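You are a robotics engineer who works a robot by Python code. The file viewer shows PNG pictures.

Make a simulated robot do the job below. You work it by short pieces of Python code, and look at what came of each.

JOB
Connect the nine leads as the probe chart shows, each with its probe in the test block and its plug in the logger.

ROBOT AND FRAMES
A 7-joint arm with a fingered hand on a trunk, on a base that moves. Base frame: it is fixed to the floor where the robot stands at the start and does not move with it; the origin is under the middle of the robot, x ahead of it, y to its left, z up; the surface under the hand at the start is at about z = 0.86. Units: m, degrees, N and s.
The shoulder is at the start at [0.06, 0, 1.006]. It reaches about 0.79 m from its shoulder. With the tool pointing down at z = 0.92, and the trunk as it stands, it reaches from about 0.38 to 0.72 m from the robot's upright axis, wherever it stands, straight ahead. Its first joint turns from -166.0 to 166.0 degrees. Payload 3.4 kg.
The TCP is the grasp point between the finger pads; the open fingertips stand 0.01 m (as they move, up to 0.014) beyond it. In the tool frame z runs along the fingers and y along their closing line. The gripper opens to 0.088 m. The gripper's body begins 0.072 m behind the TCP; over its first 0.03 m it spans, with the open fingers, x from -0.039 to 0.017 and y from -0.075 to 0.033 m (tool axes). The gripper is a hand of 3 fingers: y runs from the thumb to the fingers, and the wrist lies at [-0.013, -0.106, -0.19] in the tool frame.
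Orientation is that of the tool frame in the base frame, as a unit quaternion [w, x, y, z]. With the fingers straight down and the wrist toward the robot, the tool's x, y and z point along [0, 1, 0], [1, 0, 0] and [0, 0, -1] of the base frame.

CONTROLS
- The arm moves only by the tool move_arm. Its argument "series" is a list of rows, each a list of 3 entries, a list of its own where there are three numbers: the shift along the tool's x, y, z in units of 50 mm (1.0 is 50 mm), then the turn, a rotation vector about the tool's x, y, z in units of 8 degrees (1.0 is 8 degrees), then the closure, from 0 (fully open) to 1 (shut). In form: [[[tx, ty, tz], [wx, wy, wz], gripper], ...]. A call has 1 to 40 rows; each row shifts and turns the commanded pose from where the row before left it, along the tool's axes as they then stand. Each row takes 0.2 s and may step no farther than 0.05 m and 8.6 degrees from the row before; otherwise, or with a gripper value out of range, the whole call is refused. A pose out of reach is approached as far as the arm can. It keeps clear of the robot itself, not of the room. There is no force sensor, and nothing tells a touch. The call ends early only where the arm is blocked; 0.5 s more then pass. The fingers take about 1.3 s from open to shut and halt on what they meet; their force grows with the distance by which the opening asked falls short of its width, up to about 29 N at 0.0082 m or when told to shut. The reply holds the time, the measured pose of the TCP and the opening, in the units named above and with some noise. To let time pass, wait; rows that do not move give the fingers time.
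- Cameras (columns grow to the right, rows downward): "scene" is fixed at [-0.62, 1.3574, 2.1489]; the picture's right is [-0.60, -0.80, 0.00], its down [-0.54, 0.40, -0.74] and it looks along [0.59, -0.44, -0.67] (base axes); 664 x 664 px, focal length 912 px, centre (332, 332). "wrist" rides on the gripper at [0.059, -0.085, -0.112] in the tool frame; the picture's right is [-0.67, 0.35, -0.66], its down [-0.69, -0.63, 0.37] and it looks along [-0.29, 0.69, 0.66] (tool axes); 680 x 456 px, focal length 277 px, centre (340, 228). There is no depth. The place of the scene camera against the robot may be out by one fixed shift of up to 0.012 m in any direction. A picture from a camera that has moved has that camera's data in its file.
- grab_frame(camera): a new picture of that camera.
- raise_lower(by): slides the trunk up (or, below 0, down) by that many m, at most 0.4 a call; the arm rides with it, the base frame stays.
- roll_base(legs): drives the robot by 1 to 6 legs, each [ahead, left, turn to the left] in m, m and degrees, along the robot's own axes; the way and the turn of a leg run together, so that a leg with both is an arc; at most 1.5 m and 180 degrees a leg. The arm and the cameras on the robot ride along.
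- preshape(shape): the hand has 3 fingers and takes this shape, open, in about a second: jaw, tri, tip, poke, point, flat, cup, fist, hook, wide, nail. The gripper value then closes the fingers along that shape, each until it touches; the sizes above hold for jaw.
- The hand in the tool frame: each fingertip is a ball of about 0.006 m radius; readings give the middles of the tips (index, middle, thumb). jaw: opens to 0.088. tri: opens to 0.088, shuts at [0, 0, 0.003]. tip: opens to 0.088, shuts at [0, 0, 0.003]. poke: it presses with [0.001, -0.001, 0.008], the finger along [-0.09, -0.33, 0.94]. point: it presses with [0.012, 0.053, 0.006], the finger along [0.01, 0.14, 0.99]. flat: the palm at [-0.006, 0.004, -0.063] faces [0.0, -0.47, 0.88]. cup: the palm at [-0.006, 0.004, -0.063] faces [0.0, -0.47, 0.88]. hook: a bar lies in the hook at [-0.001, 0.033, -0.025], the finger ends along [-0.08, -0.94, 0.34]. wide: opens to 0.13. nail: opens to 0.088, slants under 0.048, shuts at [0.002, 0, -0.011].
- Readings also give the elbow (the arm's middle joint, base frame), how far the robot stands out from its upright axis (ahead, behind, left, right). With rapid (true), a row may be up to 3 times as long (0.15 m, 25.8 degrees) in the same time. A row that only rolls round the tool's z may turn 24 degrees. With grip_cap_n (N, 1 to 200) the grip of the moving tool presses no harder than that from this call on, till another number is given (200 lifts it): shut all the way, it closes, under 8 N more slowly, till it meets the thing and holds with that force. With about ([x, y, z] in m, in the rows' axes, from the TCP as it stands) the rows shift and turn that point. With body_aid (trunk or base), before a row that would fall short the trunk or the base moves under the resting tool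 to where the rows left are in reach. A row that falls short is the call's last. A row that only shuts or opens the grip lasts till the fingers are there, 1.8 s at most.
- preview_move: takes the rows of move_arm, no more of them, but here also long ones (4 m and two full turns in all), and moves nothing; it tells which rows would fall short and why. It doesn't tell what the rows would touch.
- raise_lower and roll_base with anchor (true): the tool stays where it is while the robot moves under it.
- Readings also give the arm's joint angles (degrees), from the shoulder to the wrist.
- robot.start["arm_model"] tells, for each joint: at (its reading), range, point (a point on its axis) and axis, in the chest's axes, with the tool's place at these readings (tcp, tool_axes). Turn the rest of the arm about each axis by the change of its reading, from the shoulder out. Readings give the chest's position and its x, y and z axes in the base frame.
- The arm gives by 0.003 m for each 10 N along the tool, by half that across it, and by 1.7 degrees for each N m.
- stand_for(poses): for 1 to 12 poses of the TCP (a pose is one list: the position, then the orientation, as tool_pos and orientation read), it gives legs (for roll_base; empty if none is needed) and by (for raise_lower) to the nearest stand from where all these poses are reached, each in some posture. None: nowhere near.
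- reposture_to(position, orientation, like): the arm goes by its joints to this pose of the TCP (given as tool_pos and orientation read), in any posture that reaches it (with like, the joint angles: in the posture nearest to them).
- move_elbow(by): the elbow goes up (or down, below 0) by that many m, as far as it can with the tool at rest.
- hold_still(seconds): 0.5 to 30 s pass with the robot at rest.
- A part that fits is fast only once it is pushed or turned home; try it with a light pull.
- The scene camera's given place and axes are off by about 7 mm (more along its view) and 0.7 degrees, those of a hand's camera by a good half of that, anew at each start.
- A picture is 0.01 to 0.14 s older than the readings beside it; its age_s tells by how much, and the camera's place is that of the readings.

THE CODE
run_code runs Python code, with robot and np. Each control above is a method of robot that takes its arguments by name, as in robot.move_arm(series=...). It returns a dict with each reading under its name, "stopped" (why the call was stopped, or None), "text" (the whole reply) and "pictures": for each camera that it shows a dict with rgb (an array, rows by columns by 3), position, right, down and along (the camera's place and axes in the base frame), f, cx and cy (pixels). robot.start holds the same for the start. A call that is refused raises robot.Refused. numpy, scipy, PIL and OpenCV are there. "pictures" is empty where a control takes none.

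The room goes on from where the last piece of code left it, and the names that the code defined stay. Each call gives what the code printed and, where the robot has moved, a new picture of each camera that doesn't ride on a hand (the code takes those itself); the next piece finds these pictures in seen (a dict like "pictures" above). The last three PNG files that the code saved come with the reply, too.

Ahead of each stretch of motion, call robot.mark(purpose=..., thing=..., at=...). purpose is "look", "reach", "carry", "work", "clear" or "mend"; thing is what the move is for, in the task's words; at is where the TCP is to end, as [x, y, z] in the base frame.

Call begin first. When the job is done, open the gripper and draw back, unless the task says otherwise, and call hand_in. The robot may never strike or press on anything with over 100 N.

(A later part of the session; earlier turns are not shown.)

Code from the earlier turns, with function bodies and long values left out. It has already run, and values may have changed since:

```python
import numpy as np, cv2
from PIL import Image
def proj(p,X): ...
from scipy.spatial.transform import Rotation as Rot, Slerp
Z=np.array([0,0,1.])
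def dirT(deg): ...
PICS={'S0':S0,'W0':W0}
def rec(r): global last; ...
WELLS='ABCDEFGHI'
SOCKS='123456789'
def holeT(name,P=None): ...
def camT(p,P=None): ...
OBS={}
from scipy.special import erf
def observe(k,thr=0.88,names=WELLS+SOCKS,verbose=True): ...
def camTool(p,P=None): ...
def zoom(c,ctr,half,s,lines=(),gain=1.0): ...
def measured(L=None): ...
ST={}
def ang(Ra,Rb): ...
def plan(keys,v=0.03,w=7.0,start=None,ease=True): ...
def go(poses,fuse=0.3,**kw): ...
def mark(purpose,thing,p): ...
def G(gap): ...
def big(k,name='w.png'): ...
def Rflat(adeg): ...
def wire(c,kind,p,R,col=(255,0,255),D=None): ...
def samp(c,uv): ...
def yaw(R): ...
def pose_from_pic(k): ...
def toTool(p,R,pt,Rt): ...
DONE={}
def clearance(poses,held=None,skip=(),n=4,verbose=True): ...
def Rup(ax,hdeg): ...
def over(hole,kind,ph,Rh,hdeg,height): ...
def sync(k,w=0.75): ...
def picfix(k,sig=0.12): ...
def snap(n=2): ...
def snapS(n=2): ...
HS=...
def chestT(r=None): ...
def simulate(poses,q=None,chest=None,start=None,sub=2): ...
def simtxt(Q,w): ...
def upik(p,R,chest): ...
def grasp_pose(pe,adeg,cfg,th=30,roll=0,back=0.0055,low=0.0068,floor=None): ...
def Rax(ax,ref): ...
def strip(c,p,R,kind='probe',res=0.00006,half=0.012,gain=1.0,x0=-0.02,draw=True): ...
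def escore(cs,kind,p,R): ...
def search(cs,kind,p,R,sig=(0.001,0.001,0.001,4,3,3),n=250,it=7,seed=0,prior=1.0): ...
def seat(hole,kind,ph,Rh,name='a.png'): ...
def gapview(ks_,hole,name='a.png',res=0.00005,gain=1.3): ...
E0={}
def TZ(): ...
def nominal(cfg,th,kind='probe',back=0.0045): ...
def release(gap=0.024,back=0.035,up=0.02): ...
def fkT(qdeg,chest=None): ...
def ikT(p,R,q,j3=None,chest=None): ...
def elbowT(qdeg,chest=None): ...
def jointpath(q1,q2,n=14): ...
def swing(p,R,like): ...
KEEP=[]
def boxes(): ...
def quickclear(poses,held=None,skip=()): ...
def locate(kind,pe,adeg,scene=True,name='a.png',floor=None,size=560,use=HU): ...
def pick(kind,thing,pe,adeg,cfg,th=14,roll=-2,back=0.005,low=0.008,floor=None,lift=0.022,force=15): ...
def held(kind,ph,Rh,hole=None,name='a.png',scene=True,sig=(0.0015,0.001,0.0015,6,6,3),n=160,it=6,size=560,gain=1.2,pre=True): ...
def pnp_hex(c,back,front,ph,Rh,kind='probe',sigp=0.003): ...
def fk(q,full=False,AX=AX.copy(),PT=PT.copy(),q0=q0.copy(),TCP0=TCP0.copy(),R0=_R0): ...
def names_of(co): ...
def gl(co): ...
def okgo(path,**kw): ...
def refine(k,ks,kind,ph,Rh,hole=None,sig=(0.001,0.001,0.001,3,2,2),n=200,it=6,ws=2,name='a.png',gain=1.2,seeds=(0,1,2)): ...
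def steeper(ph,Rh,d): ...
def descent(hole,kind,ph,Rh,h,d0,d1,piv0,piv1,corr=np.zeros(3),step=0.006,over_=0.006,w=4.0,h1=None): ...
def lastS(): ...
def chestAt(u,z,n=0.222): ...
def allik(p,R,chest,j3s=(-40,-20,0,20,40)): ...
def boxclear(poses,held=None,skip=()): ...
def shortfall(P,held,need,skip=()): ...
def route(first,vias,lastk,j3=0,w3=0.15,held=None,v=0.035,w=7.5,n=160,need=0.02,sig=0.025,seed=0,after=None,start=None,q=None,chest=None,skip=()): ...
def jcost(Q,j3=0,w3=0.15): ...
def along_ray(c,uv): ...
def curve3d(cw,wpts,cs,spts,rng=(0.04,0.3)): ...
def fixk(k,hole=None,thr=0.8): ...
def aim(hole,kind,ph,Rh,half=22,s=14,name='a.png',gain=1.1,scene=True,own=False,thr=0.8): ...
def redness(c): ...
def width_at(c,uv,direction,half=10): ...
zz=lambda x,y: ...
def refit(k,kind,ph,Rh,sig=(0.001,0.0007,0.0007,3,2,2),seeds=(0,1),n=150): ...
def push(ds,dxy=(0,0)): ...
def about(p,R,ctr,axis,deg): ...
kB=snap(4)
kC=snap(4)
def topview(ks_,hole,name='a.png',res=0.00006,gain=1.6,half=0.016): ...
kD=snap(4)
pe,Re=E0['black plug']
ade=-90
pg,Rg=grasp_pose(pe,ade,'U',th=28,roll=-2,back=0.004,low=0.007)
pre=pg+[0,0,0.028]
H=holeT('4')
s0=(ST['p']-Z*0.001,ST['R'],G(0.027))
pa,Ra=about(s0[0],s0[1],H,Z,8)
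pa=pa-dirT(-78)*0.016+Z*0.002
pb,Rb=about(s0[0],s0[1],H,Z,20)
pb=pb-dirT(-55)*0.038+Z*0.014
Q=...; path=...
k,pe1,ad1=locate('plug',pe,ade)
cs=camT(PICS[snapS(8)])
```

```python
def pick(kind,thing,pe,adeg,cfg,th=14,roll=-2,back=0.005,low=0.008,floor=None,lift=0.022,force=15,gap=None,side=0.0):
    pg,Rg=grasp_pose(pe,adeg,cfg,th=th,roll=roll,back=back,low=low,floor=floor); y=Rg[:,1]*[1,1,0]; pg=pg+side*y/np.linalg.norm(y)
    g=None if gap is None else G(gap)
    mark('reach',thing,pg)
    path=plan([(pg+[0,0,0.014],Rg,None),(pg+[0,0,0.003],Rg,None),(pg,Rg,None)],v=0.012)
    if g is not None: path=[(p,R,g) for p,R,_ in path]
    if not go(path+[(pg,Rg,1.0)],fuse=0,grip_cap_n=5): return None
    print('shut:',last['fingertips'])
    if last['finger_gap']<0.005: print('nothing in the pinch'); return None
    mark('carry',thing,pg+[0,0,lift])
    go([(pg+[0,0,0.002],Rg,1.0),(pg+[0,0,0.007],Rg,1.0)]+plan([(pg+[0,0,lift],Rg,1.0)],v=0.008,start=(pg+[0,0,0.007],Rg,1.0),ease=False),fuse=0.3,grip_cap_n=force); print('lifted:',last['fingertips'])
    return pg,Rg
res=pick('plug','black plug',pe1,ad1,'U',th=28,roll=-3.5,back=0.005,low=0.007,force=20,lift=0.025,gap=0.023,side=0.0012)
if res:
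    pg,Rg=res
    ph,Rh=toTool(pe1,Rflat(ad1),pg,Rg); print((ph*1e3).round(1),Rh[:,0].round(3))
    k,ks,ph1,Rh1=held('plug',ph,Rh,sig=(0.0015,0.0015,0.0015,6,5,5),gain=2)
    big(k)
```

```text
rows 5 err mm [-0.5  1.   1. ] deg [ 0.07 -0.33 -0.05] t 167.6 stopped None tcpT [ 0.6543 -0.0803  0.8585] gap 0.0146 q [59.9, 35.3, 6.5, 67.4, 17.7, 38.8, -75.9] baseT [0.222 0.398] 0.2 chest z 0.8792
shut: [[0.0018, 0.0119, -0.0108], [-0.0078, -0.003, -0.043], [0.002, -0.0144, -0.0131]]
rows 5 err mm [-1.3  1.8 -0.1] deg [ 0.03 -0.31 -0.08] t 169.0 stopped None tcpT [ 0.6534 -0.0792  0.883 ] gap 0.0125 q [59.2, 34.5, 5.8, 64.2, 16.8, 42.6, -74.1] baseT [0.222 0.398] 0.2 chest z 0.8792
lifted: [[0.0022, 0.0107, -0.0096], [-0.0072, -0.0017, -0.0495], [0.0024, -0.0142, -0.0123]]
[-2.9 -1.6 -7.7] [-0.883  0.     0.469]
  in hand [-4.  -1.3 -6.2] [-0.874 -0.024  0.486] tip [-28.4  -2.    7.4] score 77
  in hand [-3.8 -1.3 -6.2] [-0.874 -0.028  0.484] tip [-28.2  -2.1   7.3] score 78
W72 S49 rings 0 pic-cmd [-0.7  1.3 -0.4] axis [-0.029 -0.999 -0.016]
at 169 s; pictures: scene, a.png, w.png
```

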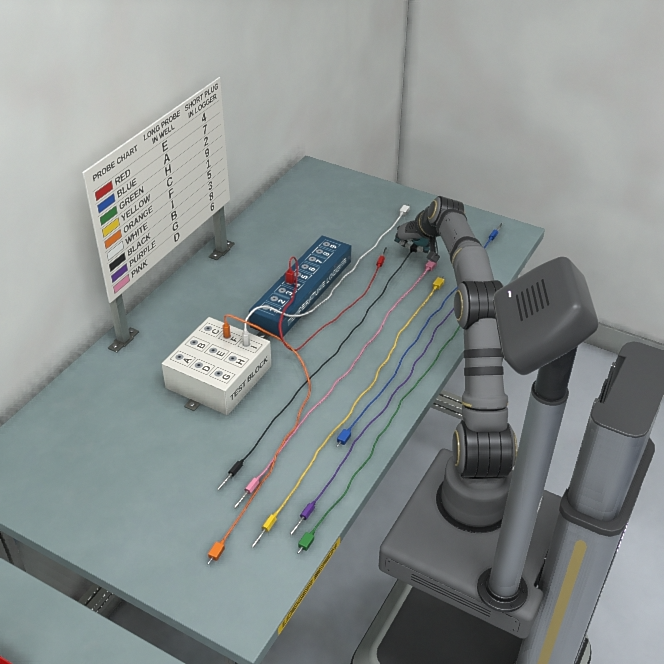

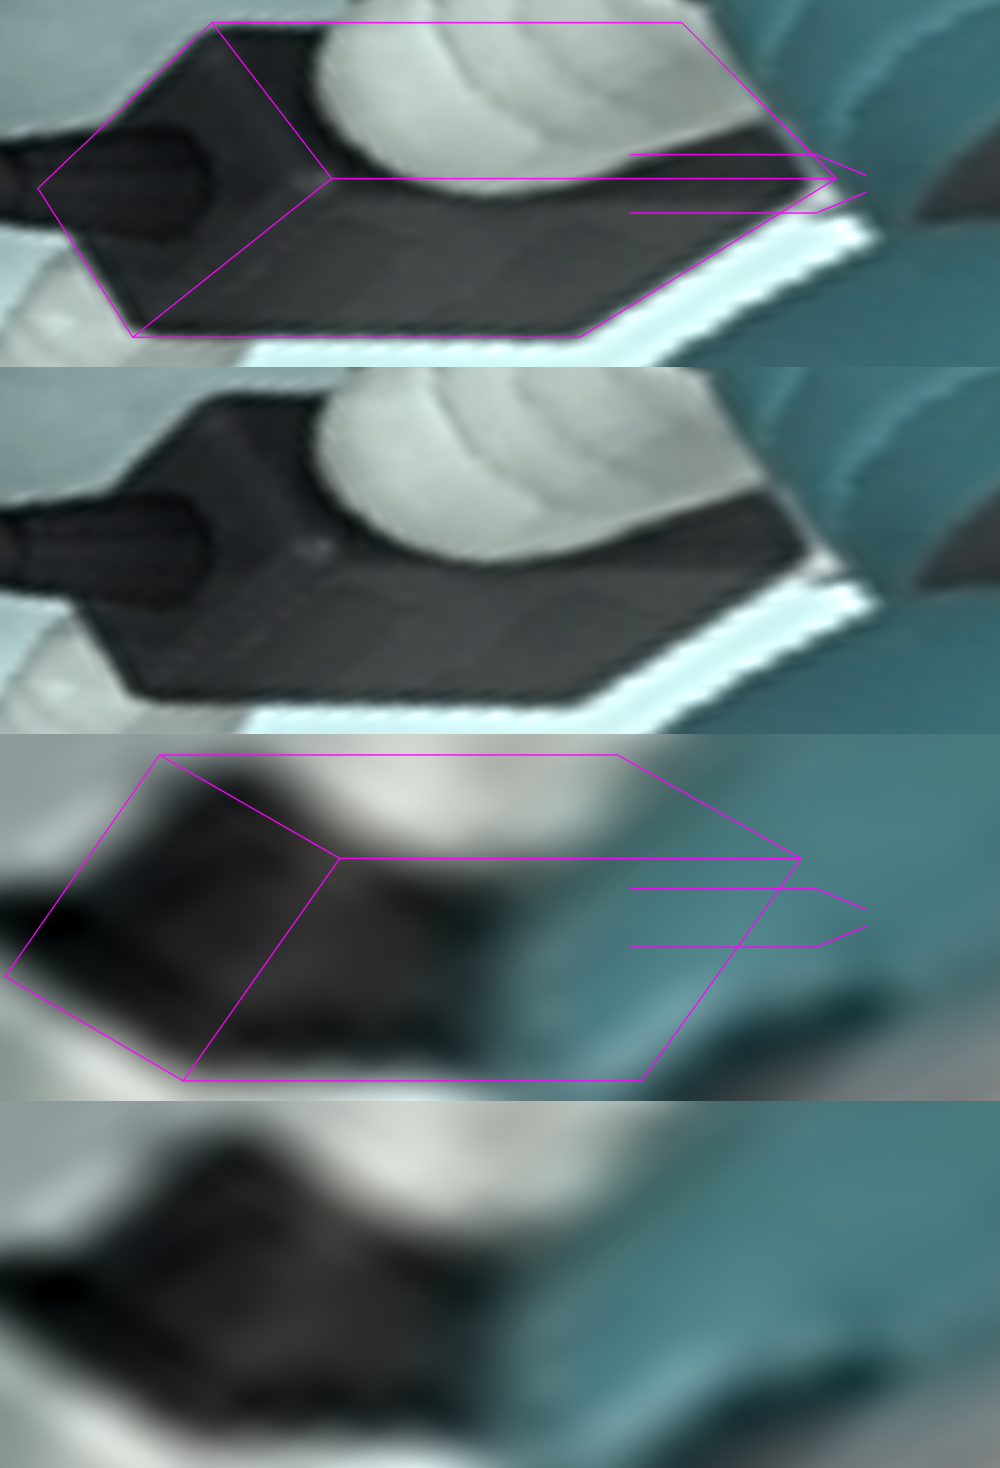

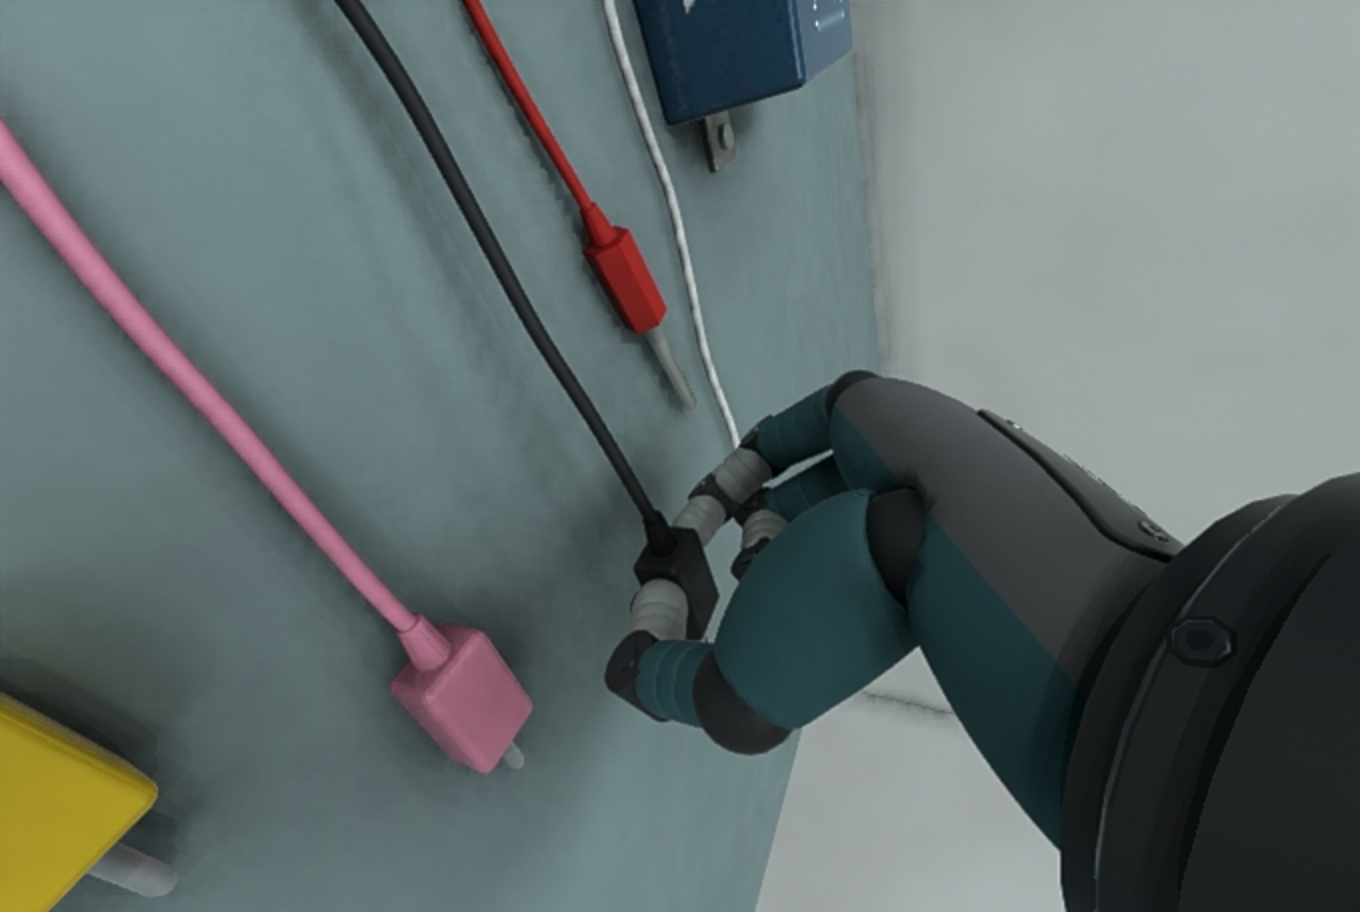

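```python
ph,Rh=ph1,Rh1
def Rheld(Rh,h,tilt):
    """the held end tilted from upright by tilt (90: level, its tip toward the wrist), fingers heading along h"""
    return Rot.from_rotvec(dirT(h+90)*tilt,degrees=True).as_matrix()@Rup(Rh[:,0],h)
def route2(first,vias,lastk,j3=0,w3=0.15,held=None,v=0.035,w=7.5,n=200,need=0.02,sig=0.015,rsig=0.08,stay=60,seed=0,after=None,start=None,q=None,chest=None,skip=(),verbose=True):
    """as route(), the vias (p,R) being only nudged"""
    rs=np.random.RandomState(seed); s0=start or (ST['p'],ST['R'],ST['g']); m=len(vias); sc=np.tile([sig]*3+[rsig]*3,(m,1))
    def build(x): return plan(first+[(p+a[:3],Rot.from_rotvec(a[3:]).as_matrix()@R,None) for a,(p,R) in zip(x,vias)]+lastk,v=v,w=w,start=s0)
    def cost(x):
        P=build(x); Q,miss=simulate(P+(after or []),sub=1,q=q,start=s0,chest=chest)
        pts=np.array([s0[0]]+[a[0] for a in P]); L=np.linalg.norm(np.diff(pts,axis=0),axis=1).sum(); bend=np.linalg.norm(np.diff(pts,2,axis=0),axis=1).sum()
        return 0.5*len(P)+10*L+40*bend+jcost(Q,j3,w3)+1500*shortfall(P,held,need,skip)+max(0,miss-0.002)*500+4*np.linalg.norm(x[:,3:],axis=1).sum()+stay*np.linalg.norm(x[:,:3],axis=1).sum()
    x=np.zeros((m,6)); c=cost(x); s=1.0
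    for i in range(n):
        y=x+sc*s*rs.randn(m,6)*(rs.rand(m,6)<0.35); cy=cost(y)
        if cy<c: x,c=y,cy; s=min(1.5,s*1.15)
        else: s=max(0.25,s*0.99)
    P=build(x); Q,miss=simulate(P+(after or []),q=q,start=s0,chest=chest)
    if verbose: print('route',len(P),'rows cost',round(c,1),'short',round(shortfall(P,held,need,skip)*1e3,1),'nudges',(x[:,:3]*1e3).round().tolist(),np.degrees(np.linalg.norm(x[:,3:],axis=1)).round()); print(simtxt(Q,miss),'elbow',elbowT(Q[-1],chest).round(2))
    return P,Q,c
def show(path,Q,step=2,chest=None):
    for (p,R,g),q in list(zip(path,Q))[::-step][::-1]: print(p.round(3),'h',round(np.degrees(np.arctan2(R[1,2],R[0,2]))),'dip',round(np.degrees(np.arcsin(-R[2,2]))),q.round(0),elbowT(q,chest).round(2))
for h in (-20,-28,-36):
    p,R=over('3','plug',ph,Rh,h,-0.0142)
    print(h,upik(p,R,chestT())[0].round(0)); clearance([(p,R,1)],n=6)
h3=-30
pH,RH=over('3','plug',ph,Rh,h3,0.008)
vias=[(np.array([0.615,0.03,0.96]),Rheld(Rh,90,62)),(np.array([0.615,0.18,0.99]),Rheld(Rh,65,25)),(np.array([0.68,0.27,1.01]),Rheld(Rh,15,5))]
lastk=[(pH+[-0.025,0.014,0.035],RH,None),(pH,RH,None)]
cands=[route2([],vias,lastk,held=('plug',ph,Rh),n=260,need=0.015,after=[(pH-[0,0,0.015],RH,1),(pH-[0,0,0.03],RH,1)],seed=s_) for s_ in (0,1)]
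path,Q,_=min(cands,key=lambda t:t[2]); show(path,Q); clearance(path,held=('plug',ph,Rh),n=6)
```

```text
-20 [  2.  21.   0.  95. -82.  53. 178.]
clear: orange arc -41mm wrist@0, white arc -23mm flange@0, in 4 -2mm idip@0, red loop 0mm idip@0, tail 4 6mm idip@0, logger 12mm mpip@0
-28 [ -0.  26.   0.  88. -77.  63. 177.]
clear: orange arc -41mm wrist@0, white arc -36mm flange@0, in 4 1mm idip@0, red loop 2mm idip@0, tail 4 10mm idip@0, logger 12mm mpip@0
-36 [ -2.  32.   0.  80. -73.  72. 177.]
clear: white arc -43mm wrist@0, orange arc -41mm wrist@0, tail I -8mm wrist@0, in I -0mm wrist@0, in 4 4mm idip@0, red loop 5mm idip@0
route 25 rows cost 47.9 short 0.0 nudges [[4.0, 15.0, -25.0], [7.0, -6.0, 3.0], [7.0, -26.0, 11.0]] [ 9. 18. 21.]
end [130. -64.  94.  87.   6.  39. 136.] j1 59..130 j4 65..105 j5 -2..31 j6 38..65 j7 -73..136 step 13 miss 0 elbow [0.46 0.56 0.99]
route 28 rows cost 48.1 short 0.5 nudges [[2.0, 4.0, 2.0], [-1.0, 2.0, 3.0], [1.0, -8.0, 4.0]] [11. 14. 30.]
end [130. -61.  97.  87.  -1.  39. 140.] j1 59..131 j4 63..105 j5 -7..40 j6 39..84 j7 -72..140 step 12 miss 0 elbow [0.46 0.55 1.  ]
[ 0.649 -0.067  0.888] h -97 dip 65 [ 60.  33.   6.  65.  18.  45. -73.] [0.37 0.26 1.08]
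[ 0.627 -0.007  0.913] h -98 dip 80 [ 63.  25.   7.  72.  24.  56. -66.] [0.35 0.28 1.1 ]
[0.619 0.057 0.941] h 75 dip 88 [ 63.  16.   8.  79.  29.  63. -55.] [0.33 0.31 1.12]
[0.62  0.12  0.969] h 77 dip 78 [ 61.   6.   8.  87.  31.  65. -39.] [0.32 0.35 1.13]
[0.622 0.175 0.993] h 66 dip 70 [ 59.  -5.  10.  96.  31.  62. -21.] [0.29 0.39 1.14]
[0.631 0.205 1.006] h 51 dip 65 [ 59. -13.  14. 103.  29.  56.  -2.] [0.28 0.43 1.14]
[0.65  0.228 1.015] h 39 dip 60 [ 61. -18.  22. 105.  23.  51.  22.] [0.27 0.45 1.14]
[0.673 0.242 1.021] h 27 dip 55 [ 67. -19.  33. 104.  15.  48.  47.] [0.28 0.46 1.13]
[0.7   0.244 1.02 ] h 15 dip 49 [ 76. -20.  46. 103.   6.  44.  72.] [0.29 0.47 1.13]
[0.726 0.244 1.015] h -2 dip 43 [ 91. -26.  64. 104.  -2.  39.  96.] [0.32 0.5  1.12]
[0.755 0.243 1.005] h -18 dip 36 [108. -40.  78. 100.  -1.  39. 115.] [0.36 0.55 1.08]
[0.802 0.242 0.982] h -30 dip 29 [123. -57.  88.  88.   3.  44. 131.] [0.43 0.56 1.02]
[0.829 0.228 0.946] h -30 dip 29 [130. -61.  93.  84.   5.  42. 134.] [0.46 0.55 1.01]
clear: white arc -37mm flange@24, orange arc -19mm flange2@24, red loop 3mm idip@24, logger 8mm pin@24, tail 4 11mm idip@24, in 4 11mm idip@24
at 169 s; pictures: none, as the robot has not moved
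```

```python
def flipq(q):
    q=np.array(q,float); q[5]*=-1; q[4]-=np.sign(q[4])*180; q[6]-=np.sign(q[6])*180; return q
def posik(p,q,chest=None):
    """j1, j2 and j4 so that the TCP is at p, the other joints as given"""
    cp,cR=chest or chestT(); p=cR.T@(p-cp); q=np.radians(q); idx=[0,1,3]
    for it in range(30):
        pc,Rc,ax,pt=fk(q,True); e=p-pc
        if np.linalg.norm(e)<1e-4: break
        J=np.cross(ax,pc-pt).T[:,idx]; dq=np.linalg.solve(J.T@J+1e-4*np.eye(3),J.T@e); q[idx]+=dq*min(1,0.3/np.abs(dq).max())
    return np.degrees(q)
def jroute(first,vias,lastk,qend,j3=0,w3=0.15,held=None,v=0.035,w=7.5,n=200,need=0.02,sig=0.015,stay=60,seed=0,after=None,start=None,q=None,chest=None,skip=(),extra=None):
    """vias (p, share): the wrist joints go evenly from where they are to qend, the arm holds the TCP on the way"""
    rs=np.random.RandomState(seed); s0=start or (ST['p'],ST['R'],ST['g']); m=len(vias); qa=np.array(last['joint angles'] if q is None else q,float)
    if first: qa=simulate(plan(first,v=v,w=w,start=s0),q=q,start=s0,chest=chest)[0][-1]
    sc=np.tile([sig]*3+[5,7,7,7],(m,1))
    def build(x):
        K=[]
        for a,(p,t) in zip(x,vias):
            qq=qa+(np.array(qend)-qa)*t; qq[[2,4,5,6]]+=a[3:]; qq=posik(p+a[:3],qq,chest); K.append(fkT(qq,chest)+(None,))
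        return plan(first+K+lastk,v=v,w=w,start=s0)
    def cost(x):
        P=build(x); Q,miss=simulate(P+(after or []),sub=1,q=q,start=s0,chest=chest)
        pts=np.array([s0[0]]+[a[0] for a in P]); L=np.linalg.norm(np.diff(pts,axis=0),axis=1).sum(); bend=np.linalg.norm(np.diff(pts,2,axis=0),axis=1).sum()
        return 0.5*len(P)+10*L+40*bend+jcost(Q,j3,w3)+1500*shortfall(P,held,need,skip)+max(0,miss-0.002)*500+stay*np.linalg.norm(x[:,:3],axis=1).sum()+0.02*np.abs(x[:,3:]).sum()+(extra(P,Q) if extra else 0)
    x=np.zeros((m,7)); c=cost(x); s=1.0
    for i in range(n):
        y=x+sc*s*rs.randn(m,7)*(rs.rand(m,7)<0.3); cy=cost(y)
        if cy<c: x,c=y,cy; s=min(1.5,s*1.15)
        else: s=max(0.25,s*0.99)
    P=build(x); Q,miss=simulate(P+(after or []),q=q,start=s0,chest=chest)
    print('route',len(P),'rows cost',round(c,1),'short',round(shortfall(P,held,need,skip)*1e3,1),'nudges',(x[:,:3]*1e3).round().tolist()); print(simtxt(Q,miss),'elbow',elbowT(Q[-1],chest).round(2))
    return P,Q,c
h3=-31
pH,RH=over('3','plug',ph,Rh,h3,0.008); lastk=[(pH+[-0.022,0.012,0.035],RH,None),(pH,RH,None)]
qe=flipq(upik(lastk[0][0],RH,chestT())[0]); print(qe.round(0))
cands=[jroute([],[(np.array([0.62,0.03,0.95]),0.1),(np.array([0.625,0.17,0.99]),0.35),(np.array([0.70,0.26,1.01]),0.68)],lastk,qe,held=('plug',ph,Rh),n=240,need=0.015,after=[(pH-[0,0,0.015],RH,1),(pH-[0,0,0.03],RH,1)],seed=s_) for s_ in (0,1)]
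path,Q,_=min(cands,key=lambda t:t[2]); show(path,Q); clearance(path,held=('plug',ph,Rh),n=6)
print([(R@Rh)[:,0].round(2).tolist() for p,R,g in path[::2]])
```

```text
[ -2.  20.   0.  86. 108. -70. -10.]
route 24 rows cost 30.0 short 0.9 nudges [[0.0, 0.0, 0.0], [0.0, -0.0, -1.0], [0.0, -2.0, 0.0]]
end [  7.  29.  10.  86. 100. -69.  -1.] j1 7..59 j4 69..138 j5 17..104 j6 -72..41 j7 -72..-1 step 11 miss 0 elbow [0.44 0.39 1.09]
route 24 rows cost 30.8 short 0.6 nudges [[4.0, 2.0, -6.0], [0.0, 0.0, -0.0], [5.0, -23.0, -8.0]]
end [  6.  29.  10.  86. 100. -69.  -1.] j1 6..59 j4 69..137 j5 17..104 j6 -72..41 j7 -73..-1 step 11 miss 0 elbow [0.44 0.39 1.09]
[ 0.636 -0.042  0.911] h -94 dip 65 [ 59.  22.   5.  78.  19.  38. -68.] [0.35 0.29 1.11]
[0.621 0.017 0.944] h -82 dip 68 [ 58.   6.   5.  95.  24.  34. -59.] [0.32 0.35 1.13]
[0.621 0.082 0.967] h -58 dip 66 [ 56.  -9.   7. 111.  35.  25. -56.] [0.28 0.41 1.14]
[0.623 0.145 0.983] h -40 dip 58 [ 46. -23.   3. 127.  54.  12. -62.] [0.23 0.45 1.13]
[0.629 0.19  0.994] h -27 dip 51 [ 32. -31.  -1. 136.  66.  -1. -60.] [0.19 0.46 1.12]
[0.646 0.222 1.002] h -15 dip 45 [ 21. -32.  -3. 138.  70. -11. -48.] [0.18 0.44 1.12]
[0.67  0.247 1.007] h -8 dip 39 [ 15. -29.  -1. 137.  72. -21. -32.] [0.19 0.42 1.12]
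[0.701 0.258 1.01 ] h -8 dip 33 [ 12. -21.   4. 131.  80. -33. -21.] [0.22 0.42 1.13]
[0.73  0.256 1.007] h -16 dip 30 [ 10. -10.   9. 121.  91. -48. -17.] [0.27 0.41 1.14]
[0.758 0.252 1.001] h -24 dip 29 [  9.   3.  12. 107.  99. -62. -12.] [0.33 0.4  1.14]
[0.804 0.241 0.983] h -31 dip 29 [  7.  20.  12.  87. 104. -72.  -9.] [0.4  0.39 1.11]
[0.829 0.228 0.946] h -31 dip 29 [  7.  27.  11.  83. 101. -70.  -6.] [0.43 0.39 1.1 ]
clear: white arc -37mm flange@23, orange arc -20mm flange2@23, red loop 3mm idip@23, logger 8mm pin@23, tail 4 11mm idip@23, in 4 12mm idip@23
[[-0.06, -1.0, -0.03], [-0.19, -0.98, -0.1], [-0.27, -0.94, -0.21], [-0.28, -0.92, -0.29], [-0.26, -0.88, -0.4], [-0.22, -0.78, -0.59], [-0.15, -0.64, -0.75], [-0.09, -0.47, -0.88], [-0.08, -0.32, -0.94], [-0.06, -0.19, -0.98], [-0.02, -0.05, -1.0], [0.0, 0.0, -1.0]]
at 169 s; pictures: none, as the robot has not moved
```

```python
cands=[jroute([],[(np.array([0.675,-0.03,0.94]),0.12),(np.array([0.735,0.08,0.995]),0.42),(np.array([0.775,0.18,1.015]),0.75)],lastk,qe,held=('plug',ph,Rh),n=260,need=0.018,after=[(pH-[0,0,0.015],RH,1),(pH-[0,0,0.03],RH,1)],seed=s_) for s_ in (0,1)]
path,Q,c_=min(cands,key=lambda t:t[2]); show(path,Q); clearance(path,held=('plug',ph,Rh),n=8)
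print([(R@Rh)[:,0].round(2).tolist() for p,R,g in path[::2]])
mark('carry','black plug',pH)
if c_<36 and okgo(path):
    print(last['fingertips'])
    k,ks,ph1,Rh1=held('plug',ph,Rh,'3',gain=2)
    big(k); cs=camT(PICS[ks]); Image.fromarray(zoom(cs,np.array([290,310.]),90,6,(),1.2)).save('s.png')
```

```text
route 22 rows cost 25.6 short 0.0 nudges [[3.0, 1.0, -13.0], [12.0, -4.0, -5.0], [1.0, 0.0, -1.0]]
end [  6.  29.   8.  86. 100. -68.  -1.] j1 6..61 j4 67..108 j5 19..105 j6 -72..41 j7 -73..-1 step 13 miss 0 elbow [0.44 0.39 1.09]
route 22 rows cost 25.2 short 0.0 nudges [[0.0, -0.0, 0.0], [6.0, -7.0, -2.0], [0.0, -11.0, 0.0]]
end [  4.  29.   6.  86. 101. -68.  -1.] j1 4..60 j4 67..108 j5 18..105 j6 -71..40 j7 -73..-1 step 13 miss 0 elbow [0.44 0.39 1.09]
[ 0.659 -0.065  0.905] h -87 dip 63 [ 60.  28.   7.  73.  21.  35. -69.] [0.36 0.27 1.09]
[ 0.671 -0.038  0.933] h -70 dip 64 [ 59.  20.   8.  83.  28.  26. -61.] [0.35 0.3  1.11]
[ 0.691 -0.004  0.958] h -50 dip 64 [ 57.  14.   9.  90.  34.  18. -52.] [0.34 0.32 1.12]
[0.718 0.035 0.978] h -32 dip 59 [ 53.   9.  10.  96.  40.  10. -41.] [0.33 0.34 1.13]
[0.742 0.075 0.994] h -23 dip 51 [ 37.   5.  -0. 102.  44.  -1. -28.] [0.33 0.37 1.14]
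[0.755 0.11  1.005] h -19 dip 43 [ 23.   2.  -7. 107.  62. -14. -30.] [0.32 0.38 1.14]
[0.765 0.143 1.012] h -18 dip 37 [ 18.   1.  -3. 108.  75. -27. -27.] [0.32 0.39 1.14]
[0.778 0.177 1.015] h -21 dip 32 [ 13.   4.   2. 105.  88. -43. -24.] [0.33 0.39 1.14]
[0.787 0.21  1.007] h -26 dip 30 [  8.  10.   6.  97.  98. -58. -18.] [0.36 0.39 1.13]
[0.804 0.24  0.983] h -31 dip 29 [  4.  20.   8.  86. 105. -71. -10.] [0.4  0.4  1.11]
[0.829 0.228 0.946] h -31 dip 29 [  4.  27.   7.  83. 103. -69.  -6.] [0.43 0.39 1.1 ]
clear: white arc -37mm flange@21, orange arc -20mm flange2@21, red loop 3mm idip@21, logger 8mm pin@21, tail 4 11mm idip@21, in 4 12mm idip@21, tail I 20mm wrist@21, table 24mm body@0
[[-0.06, -1.0, -0.02], [-0.2, -0.98, -0.09], [-0.3, -0.93, -0.22], [-0.33, -0.86, -0.39], [-0.32, -0.77, -0.55], [-0.28, -0.67, -0.69], [-0.22, -0.54, -0.81], [-0.16, -0.39, -0.91], [-0.12, -0.23, -0.97], [-0.04, -0.07, -1.0], [0.0, 0.0, -1.0]]
rows 22 err mm [0.7 1.3 0.8] deg [0.1  0.01 0.15] t 173.9 stopped None tcpT [0.8291 0.2288 0.9469] gap 0.0122 q [3.1, 26.8, 5.0, 82.8, 104.1, -68.1, -6.6] baseT [0.222 0.398] 0.2 chest z 0.8789
[[0.0019, 0.0107, -0.0103], [-0.0072, -0.0017, -0.0495], [0.0024, -0.0142, -0.0123]]
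  in hand [-4.2 -0.7 -5.8] [-0.899 -0.014  0.438] tip [-29.4  -1.1   6.4] score 84
  in hand [-3.7 -1.9 -7.1] [-0.905 -0.01   0.424] tip [-29.   -2.1   4.8] score 86
W73 S50 rings 2 pic-cmd [1.1 1.3 0.5] axis [-0.068  0.02  -0.998] tip - hole [-0.9  3.1  9.2]
at 174 s; pictures: scene, a.png, w.png, s.png
```

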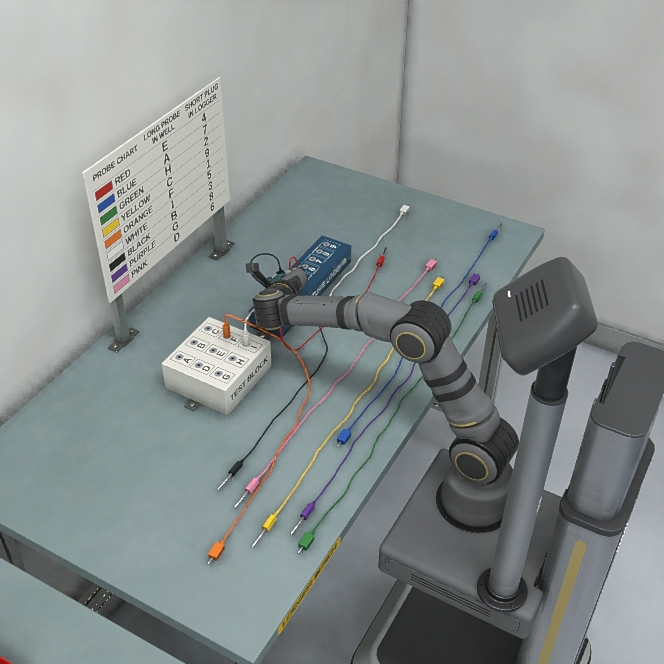

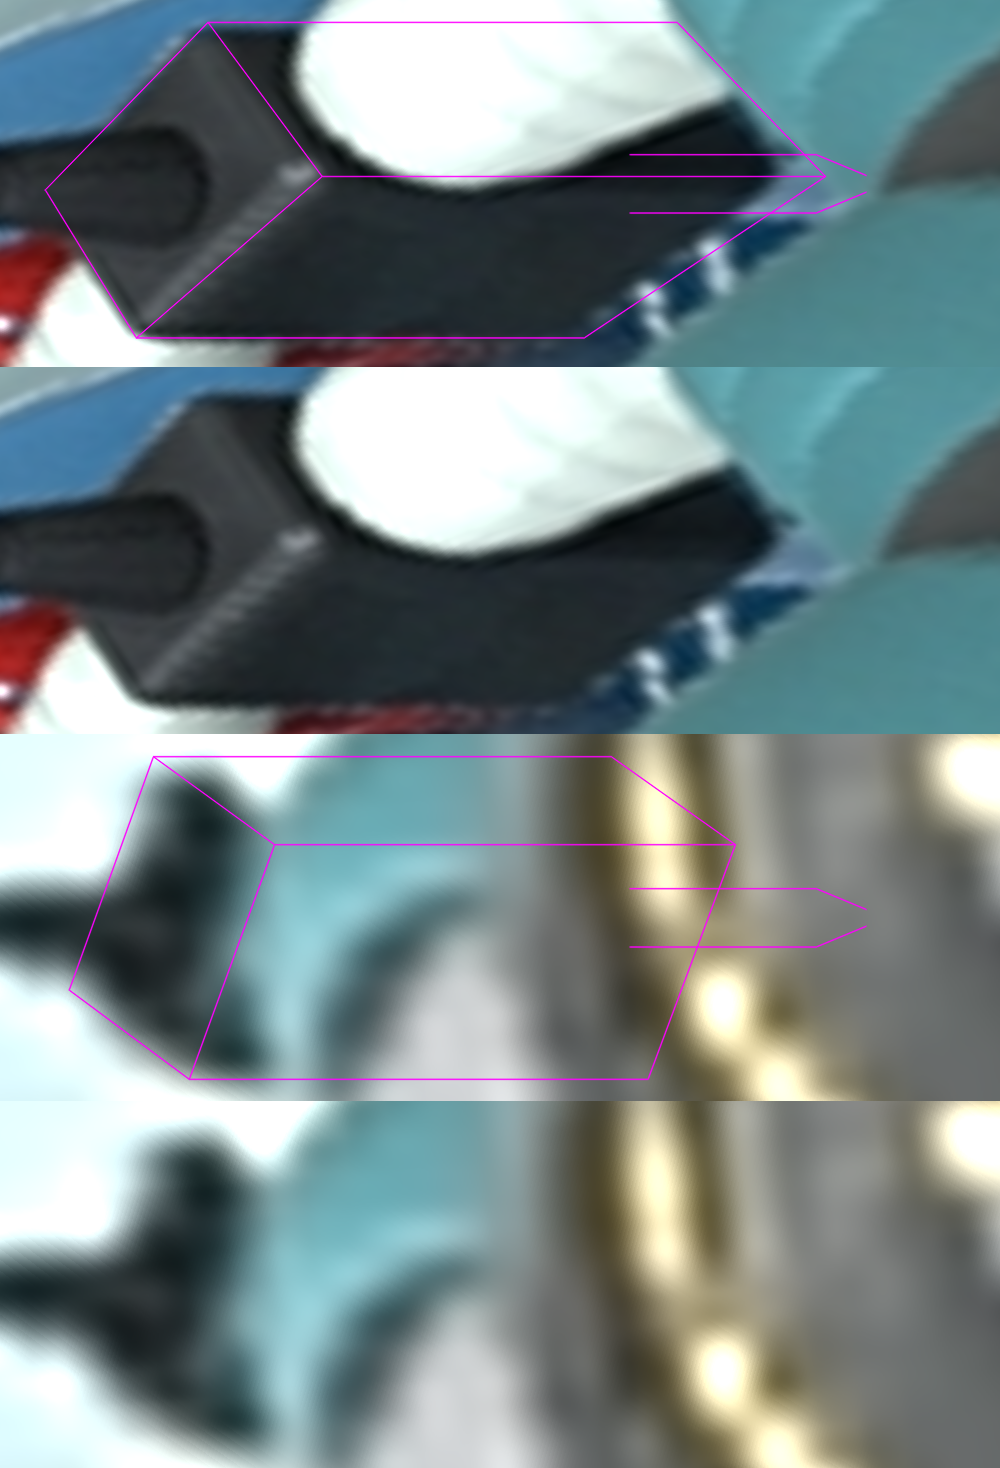

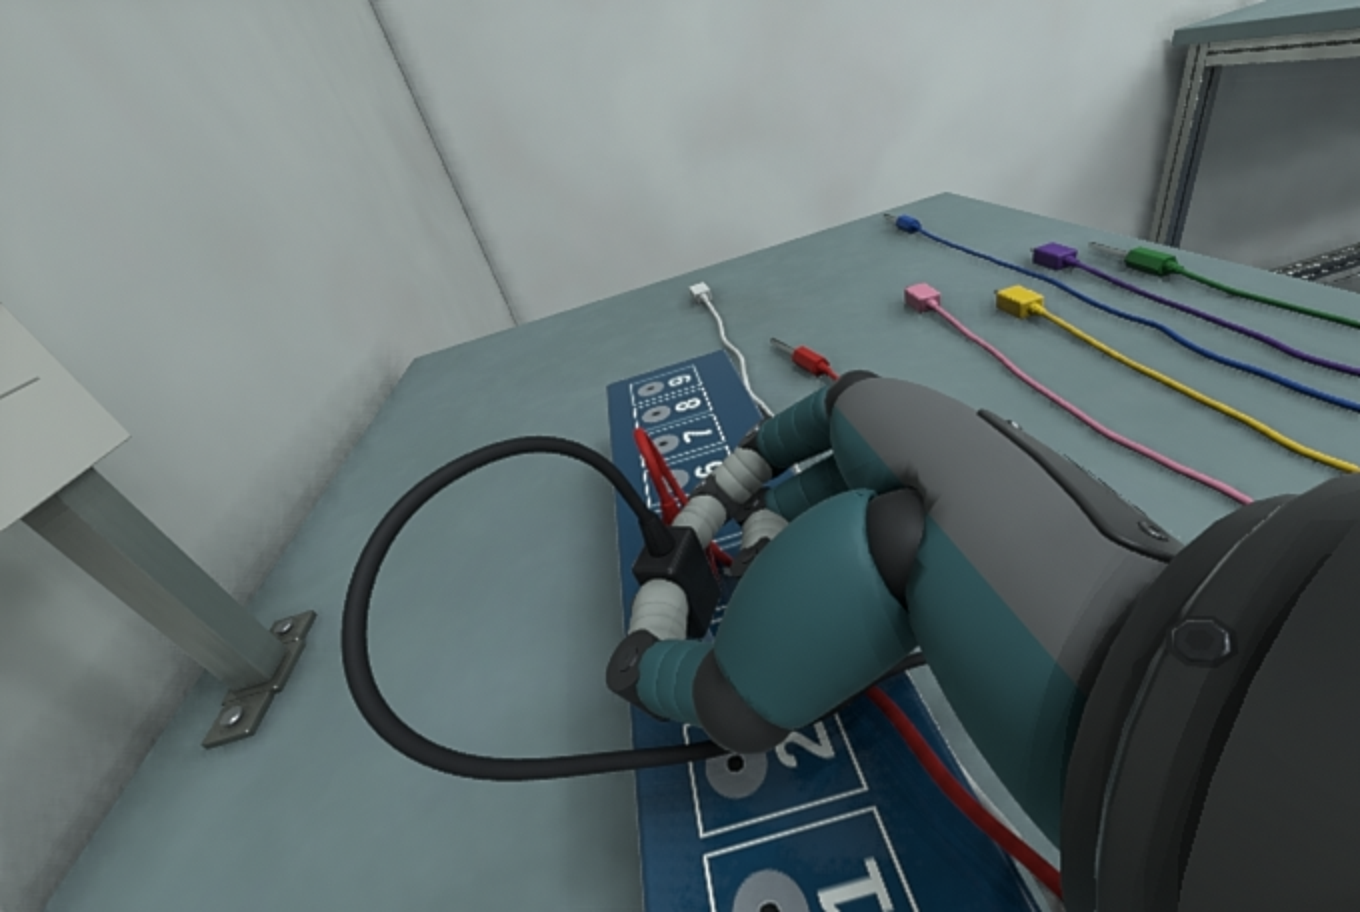

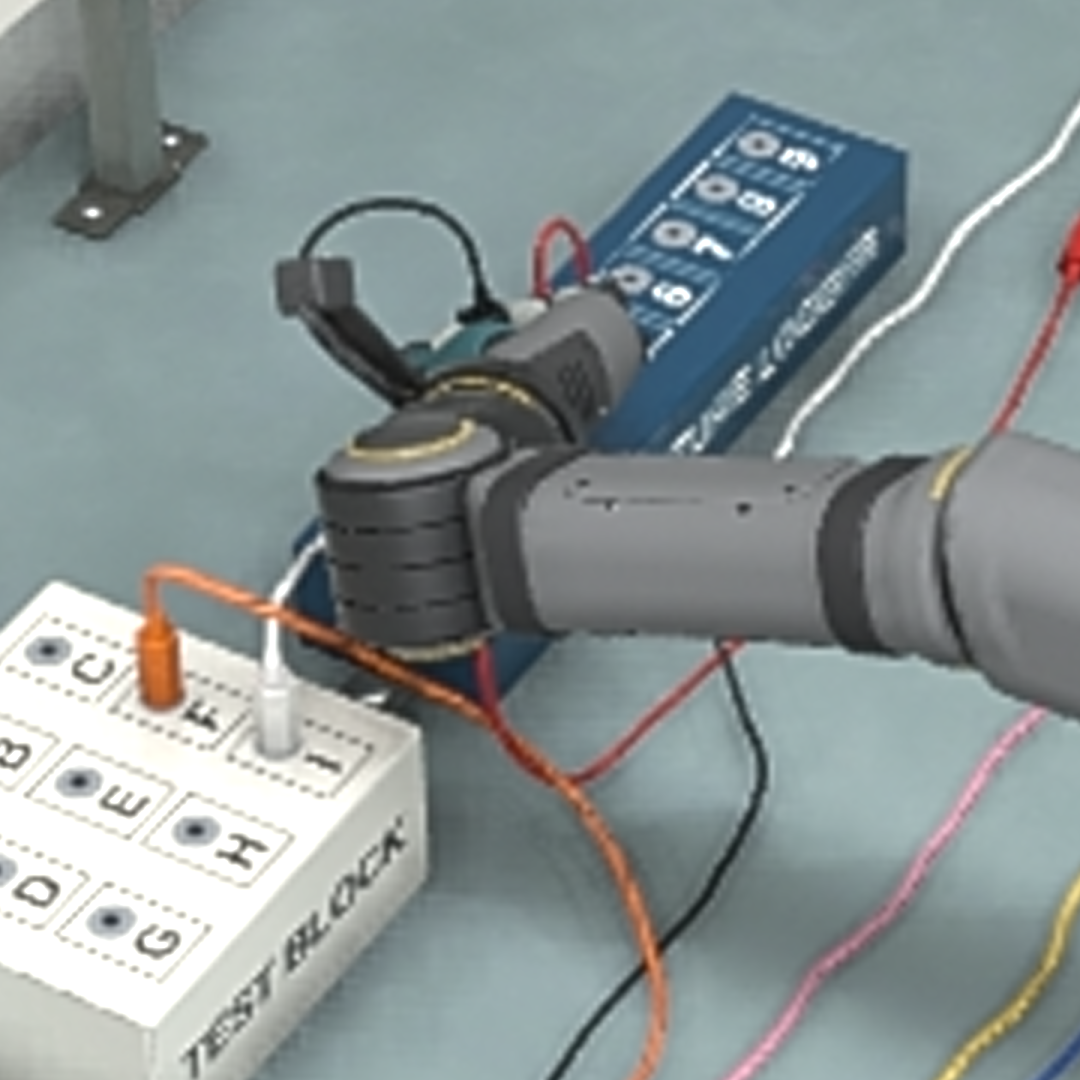

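```python
cw=camT(PICS[k]); H=holeT('3')
for uv,d0 in [((600,462),(1,0.8)),((540,443),(1,0)),((450,468),(1,-0.6)),((380,542),(0.5,-1)),((353,630),(0,1)),((385,718),(0.7,1)),((450,760),(1,0.3)),((520,769),(1,0)),((600,762),(1,-0.1))]:
    w_,d_=width_at(cw,np.array(uv)/2,d0,half=9); print(uv,((cw['position']+d_*0.0036/w_-H)*1e3).round(0))
print('cam',((cw['position']-H)*1e3).round(0))
for uv in [(600,762),(690,752),(720,748),(880,675),(920,660)]:
    d_=along_ray(cw,np.array(uv)/2); print(uv,[((cw['position']+d_*(H[2]+z_-cw['position'][2])/d_[2]-H)*1e3).round(0) for z_ in (0.002,0.01,0.02)])
Image.fromarray(zoom(cw,np.array([380,320.]),110,6,(),1.5)).save('s.png')
print(fixk(k),((pose_from_pic(k)[0]-ST['p'])*1e3).round(1))
ph2,Rh2=refit(k,'plug',ph,Rh,sig=(0.0005,0.0005,0.0005,4,2,2),seeds=(0,1,2))
c=camTool(PICS[k]); Image.fromarray(np.hstack([zoom(c,proj(c,ph2),36,9,w_,2.2) for w_ in (wire(c,'plug',ph2,Rh2),())])).save('a.png')
```

```text
(600, 462) [10. -9. 74.]
(540, 443) [19. -1. 88.]
(450, 468) [33. 14. 96.]
(380, 542) [44. 28. 95.]
(353, 630) [47. 41. 89.]
(385, 718) [50. 47. 72.]
(450, 760) [44. 50. 61.]
(520, 769) [34. 51. 54.]
(600, 762) [22. 47. 43.]
cam [-13. 108. 146.]
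(600, 762) [array([36., 23.,  2.]), array([34., 28., 10.]), array([30., 34., 20.])]
(690, 752) [array([11., 27.,  2.]), array([10., 32., 10.]), array([ 8., 37., 20.])]
(720, 748) [array([ 3., 29.,  2.]), array([ 2., 33., 10.]), array([ 1., 39., 20.])]
(880, 675) [array([-44.,  22.,   2.]), array([-42.,  26.,  10.]), array([-40.,  32.,  20.])]
(920, 660) [array([-55.,  21.,   2.]), array([-53.,  26.,  10.]), array([-50.,  32.,  20.])]
['8', '9'] [1.1 1.3 0.5]
  in hand [-3.8 -1.1 -6.3] [-0.894 -0.01   0.447] tip [-28.8  -1.4   6.2] 76
  in hand [-3.7 -1.1 -6.3] [-0.894 -0.011  0.448] tip [-28.7  -1.4   6.2] 76
  in hand [-3.8 -1.  -6.2] [-0.894 -0.008  0.448] tip [-28.8  -1.3   6.3] 76
at 174 s; pictures: s.png, a.png
```

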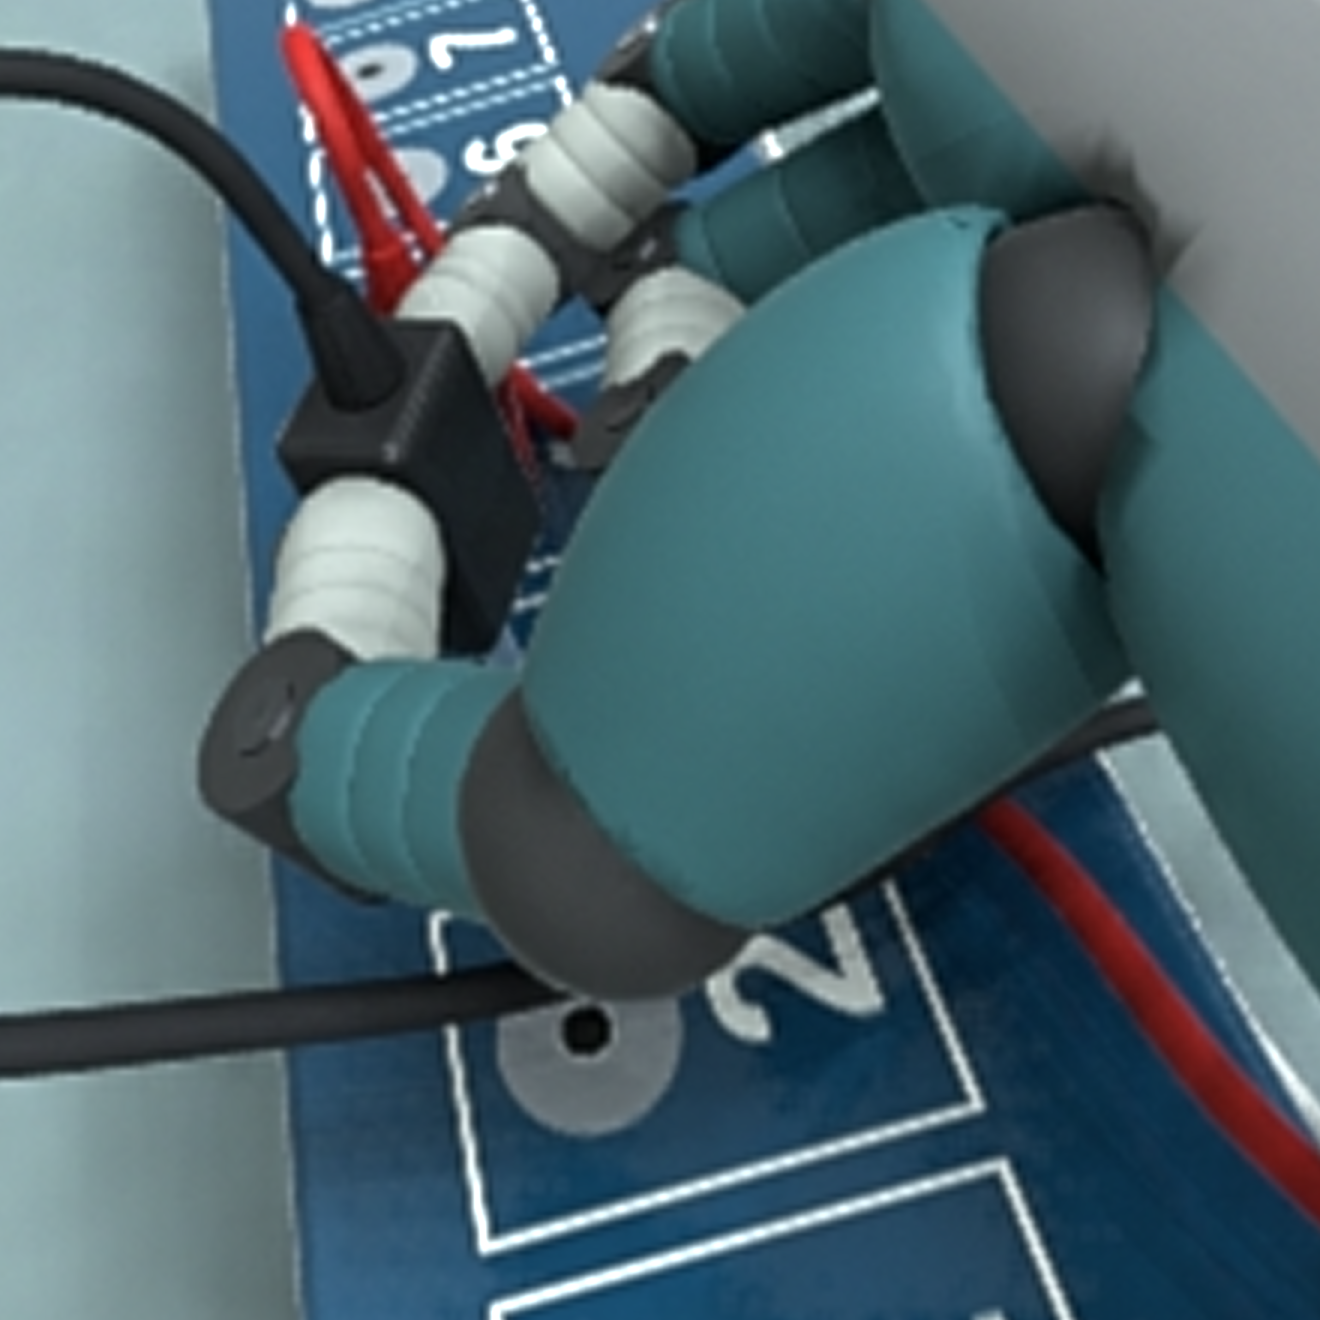

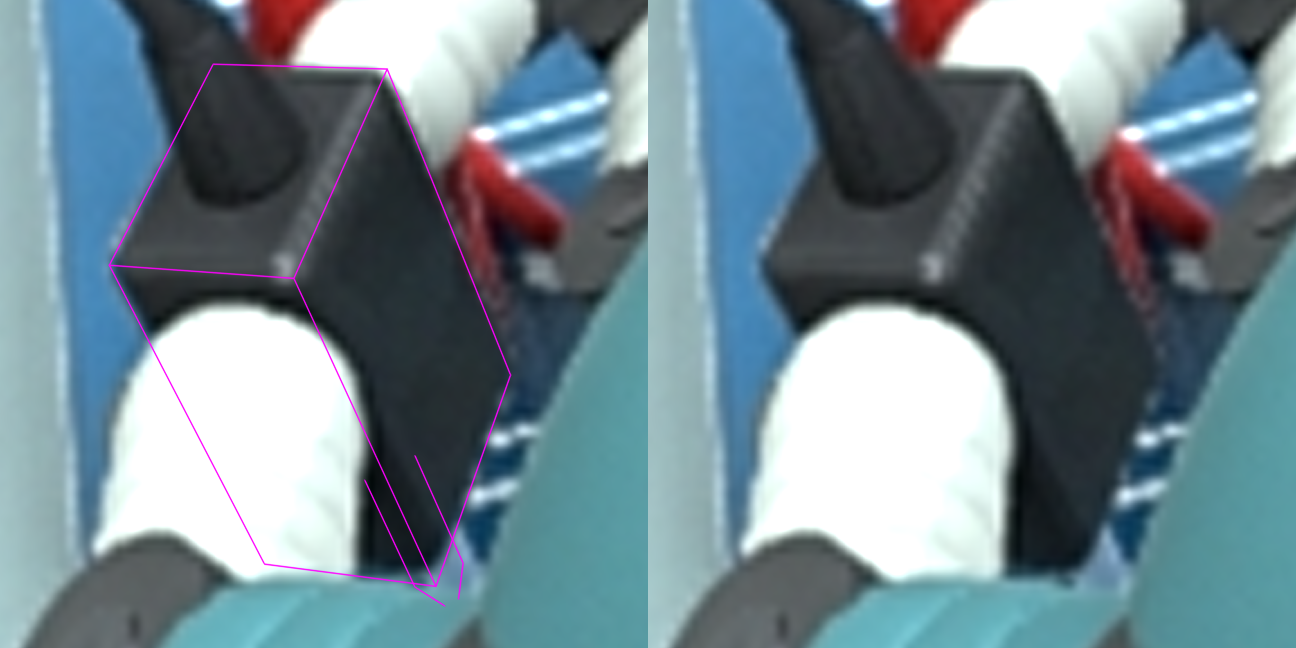

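```python
def darkfit(c,name,search=0.003):
    """centre of the dark hole alone (for rings that are partly hidden); gives the pixel of the hole's place in the top's plane"""
    H=holeT(name); r0=0.0022 if name in SOCKS else 0.0027; uv=proj(c,H); Hh,Ww=c['rgb'].shape[:2]
    if not(4<uv[0]<Ww-4 and 4<uv[1]<Hh-4) or (H-c['position'])@c['along']<0.03: return None
    res=0.00015; g=np.arange(-search-0.0045,search+0.0045+1e-9,res); X=H+np.stack(np.broadcast_arrays(g[:,None],g[None,:],0.0004),2)
    I=samp(c,proj(c,X))[...,0].astype(np.float32); m=int(0.0043/res); yy,xx=np.mgrid[-m:m+1,-m:m+1]*res; rr=np.hypot(xx,yy)
    T=(0.5*(1+erf((rr-r0)/0.0007))).astype(np.float32); M=cv2.matchTemplate(I,T,cv2.TM_CCOEFF_NORMED); i,j=np.unravel_index(M.argmax(),M.shape)
    off=np.array([g[i+m],g[j+m],0]); return proj(c,H+off),off[:2],float(M[i,j])
def fixk(k,hole=None,thr=0.8,dthr=0.9,verbose=False):
    names=[h for h in WELLS+SOCKS if h!=hole and h not in DONE]
    PICS[k].pop('dT',None); observe(k,verbose=False,thr=thr,names=names); c=camT(PICS[k]); out=[]
    for h in names:
        d=np.linalg.norm(holeT(h)-c['position']); v=(c['position']-holeT(h))[2]/d
        if (k,h) in OBS and np.linalg.norm(OBS[(k,h)]-proj(c,holeT(h)))>0.0035*277/d: OBS.pop((k,h))
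        if (k,h) not in OBS and d<0.22 and v>0.25:
            f=darkfit(c,h)
            if f is not None and f[2]>dthr and np.abs(f[1]).max()<0.003: OBS[(k,h)]=f[0]; out.append(h+'*')
        elif (k,h) in OBS: out.append(h)
    if out: picfix(k)
    if verbose: c=camT(PICS[k]); print({h:(OBS[(k,h[0])]-proj(c,holeT(h[0]))).round(2).tolist() for h in out},'dT',(PICS[k].get('dT',np.zeros(3))*1e3).round(1))
    return out
print([(h,darkfit(camT(PICS[k]),h)) for h in '12'])
fixk(k,verbose=True); print(((pose_from_pic(k)[0]-ST['p'])*1e3).round(1),((measured()[0]-ST['p'])*1e3).round(1))
ph,Rh=ph2,Rh2; sync(k,0.9); h3=-29
p1,R1=over('3','plug',ph,Rh,h3,0.002)
print((p1-ST['p'])*1e3,ang(R1,ST['R']))
mark('carry','black plug',p1)
okgo(plan([(p1,R1,None)],v=0.005,w=2.5),fuse=0.2)
k=aim('3','plug',ph,Rh,half=44,s=7,gain=1.6,scene=True); fixk(k,verbose=True)
```

```text
[('1', None), ('2', (array([368.01662885, 382.23194027]), array([0.0003 , 0.00075]), 0.6967106461524963))]
{'8': [-0.02, 0.01], '9': [0.05, -0.01]} dT [ 0.6 -0.1  0.2]
[1.1 1.3 0.5] [0.5 0.9 0.5]
[-0.97034805 -1.20892527 -6.40928407] 2.9517425989112422
rows 2 err mm [-1.1  0.4 -0.3] deg [-0.1  -0.05 -0.18] t 174.8 stopped None tcpT [0.8277 0.2274 0.9403] gap 0.0122 q [3.0, 25.7, 4.3, 86.7, 101.2, -65.5, -1.2] baseT [0.222 0.398] 0.2 chest z 0.8789
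W74 rings ['7', '8', '9'] pic-cmd [0.  0.7 0.4] meas-cmd [-0.9  0.3 -0.3] tip - hole [-0.2  0.8  2.3]
{'7': [-0.03, 0.1], '8': [0.01, -0.0], '9': [0.05, -0.08]} dT [ 0.8 -0.6  1. ]
at 175 s; pictures: scene, a.png, strip.png
```

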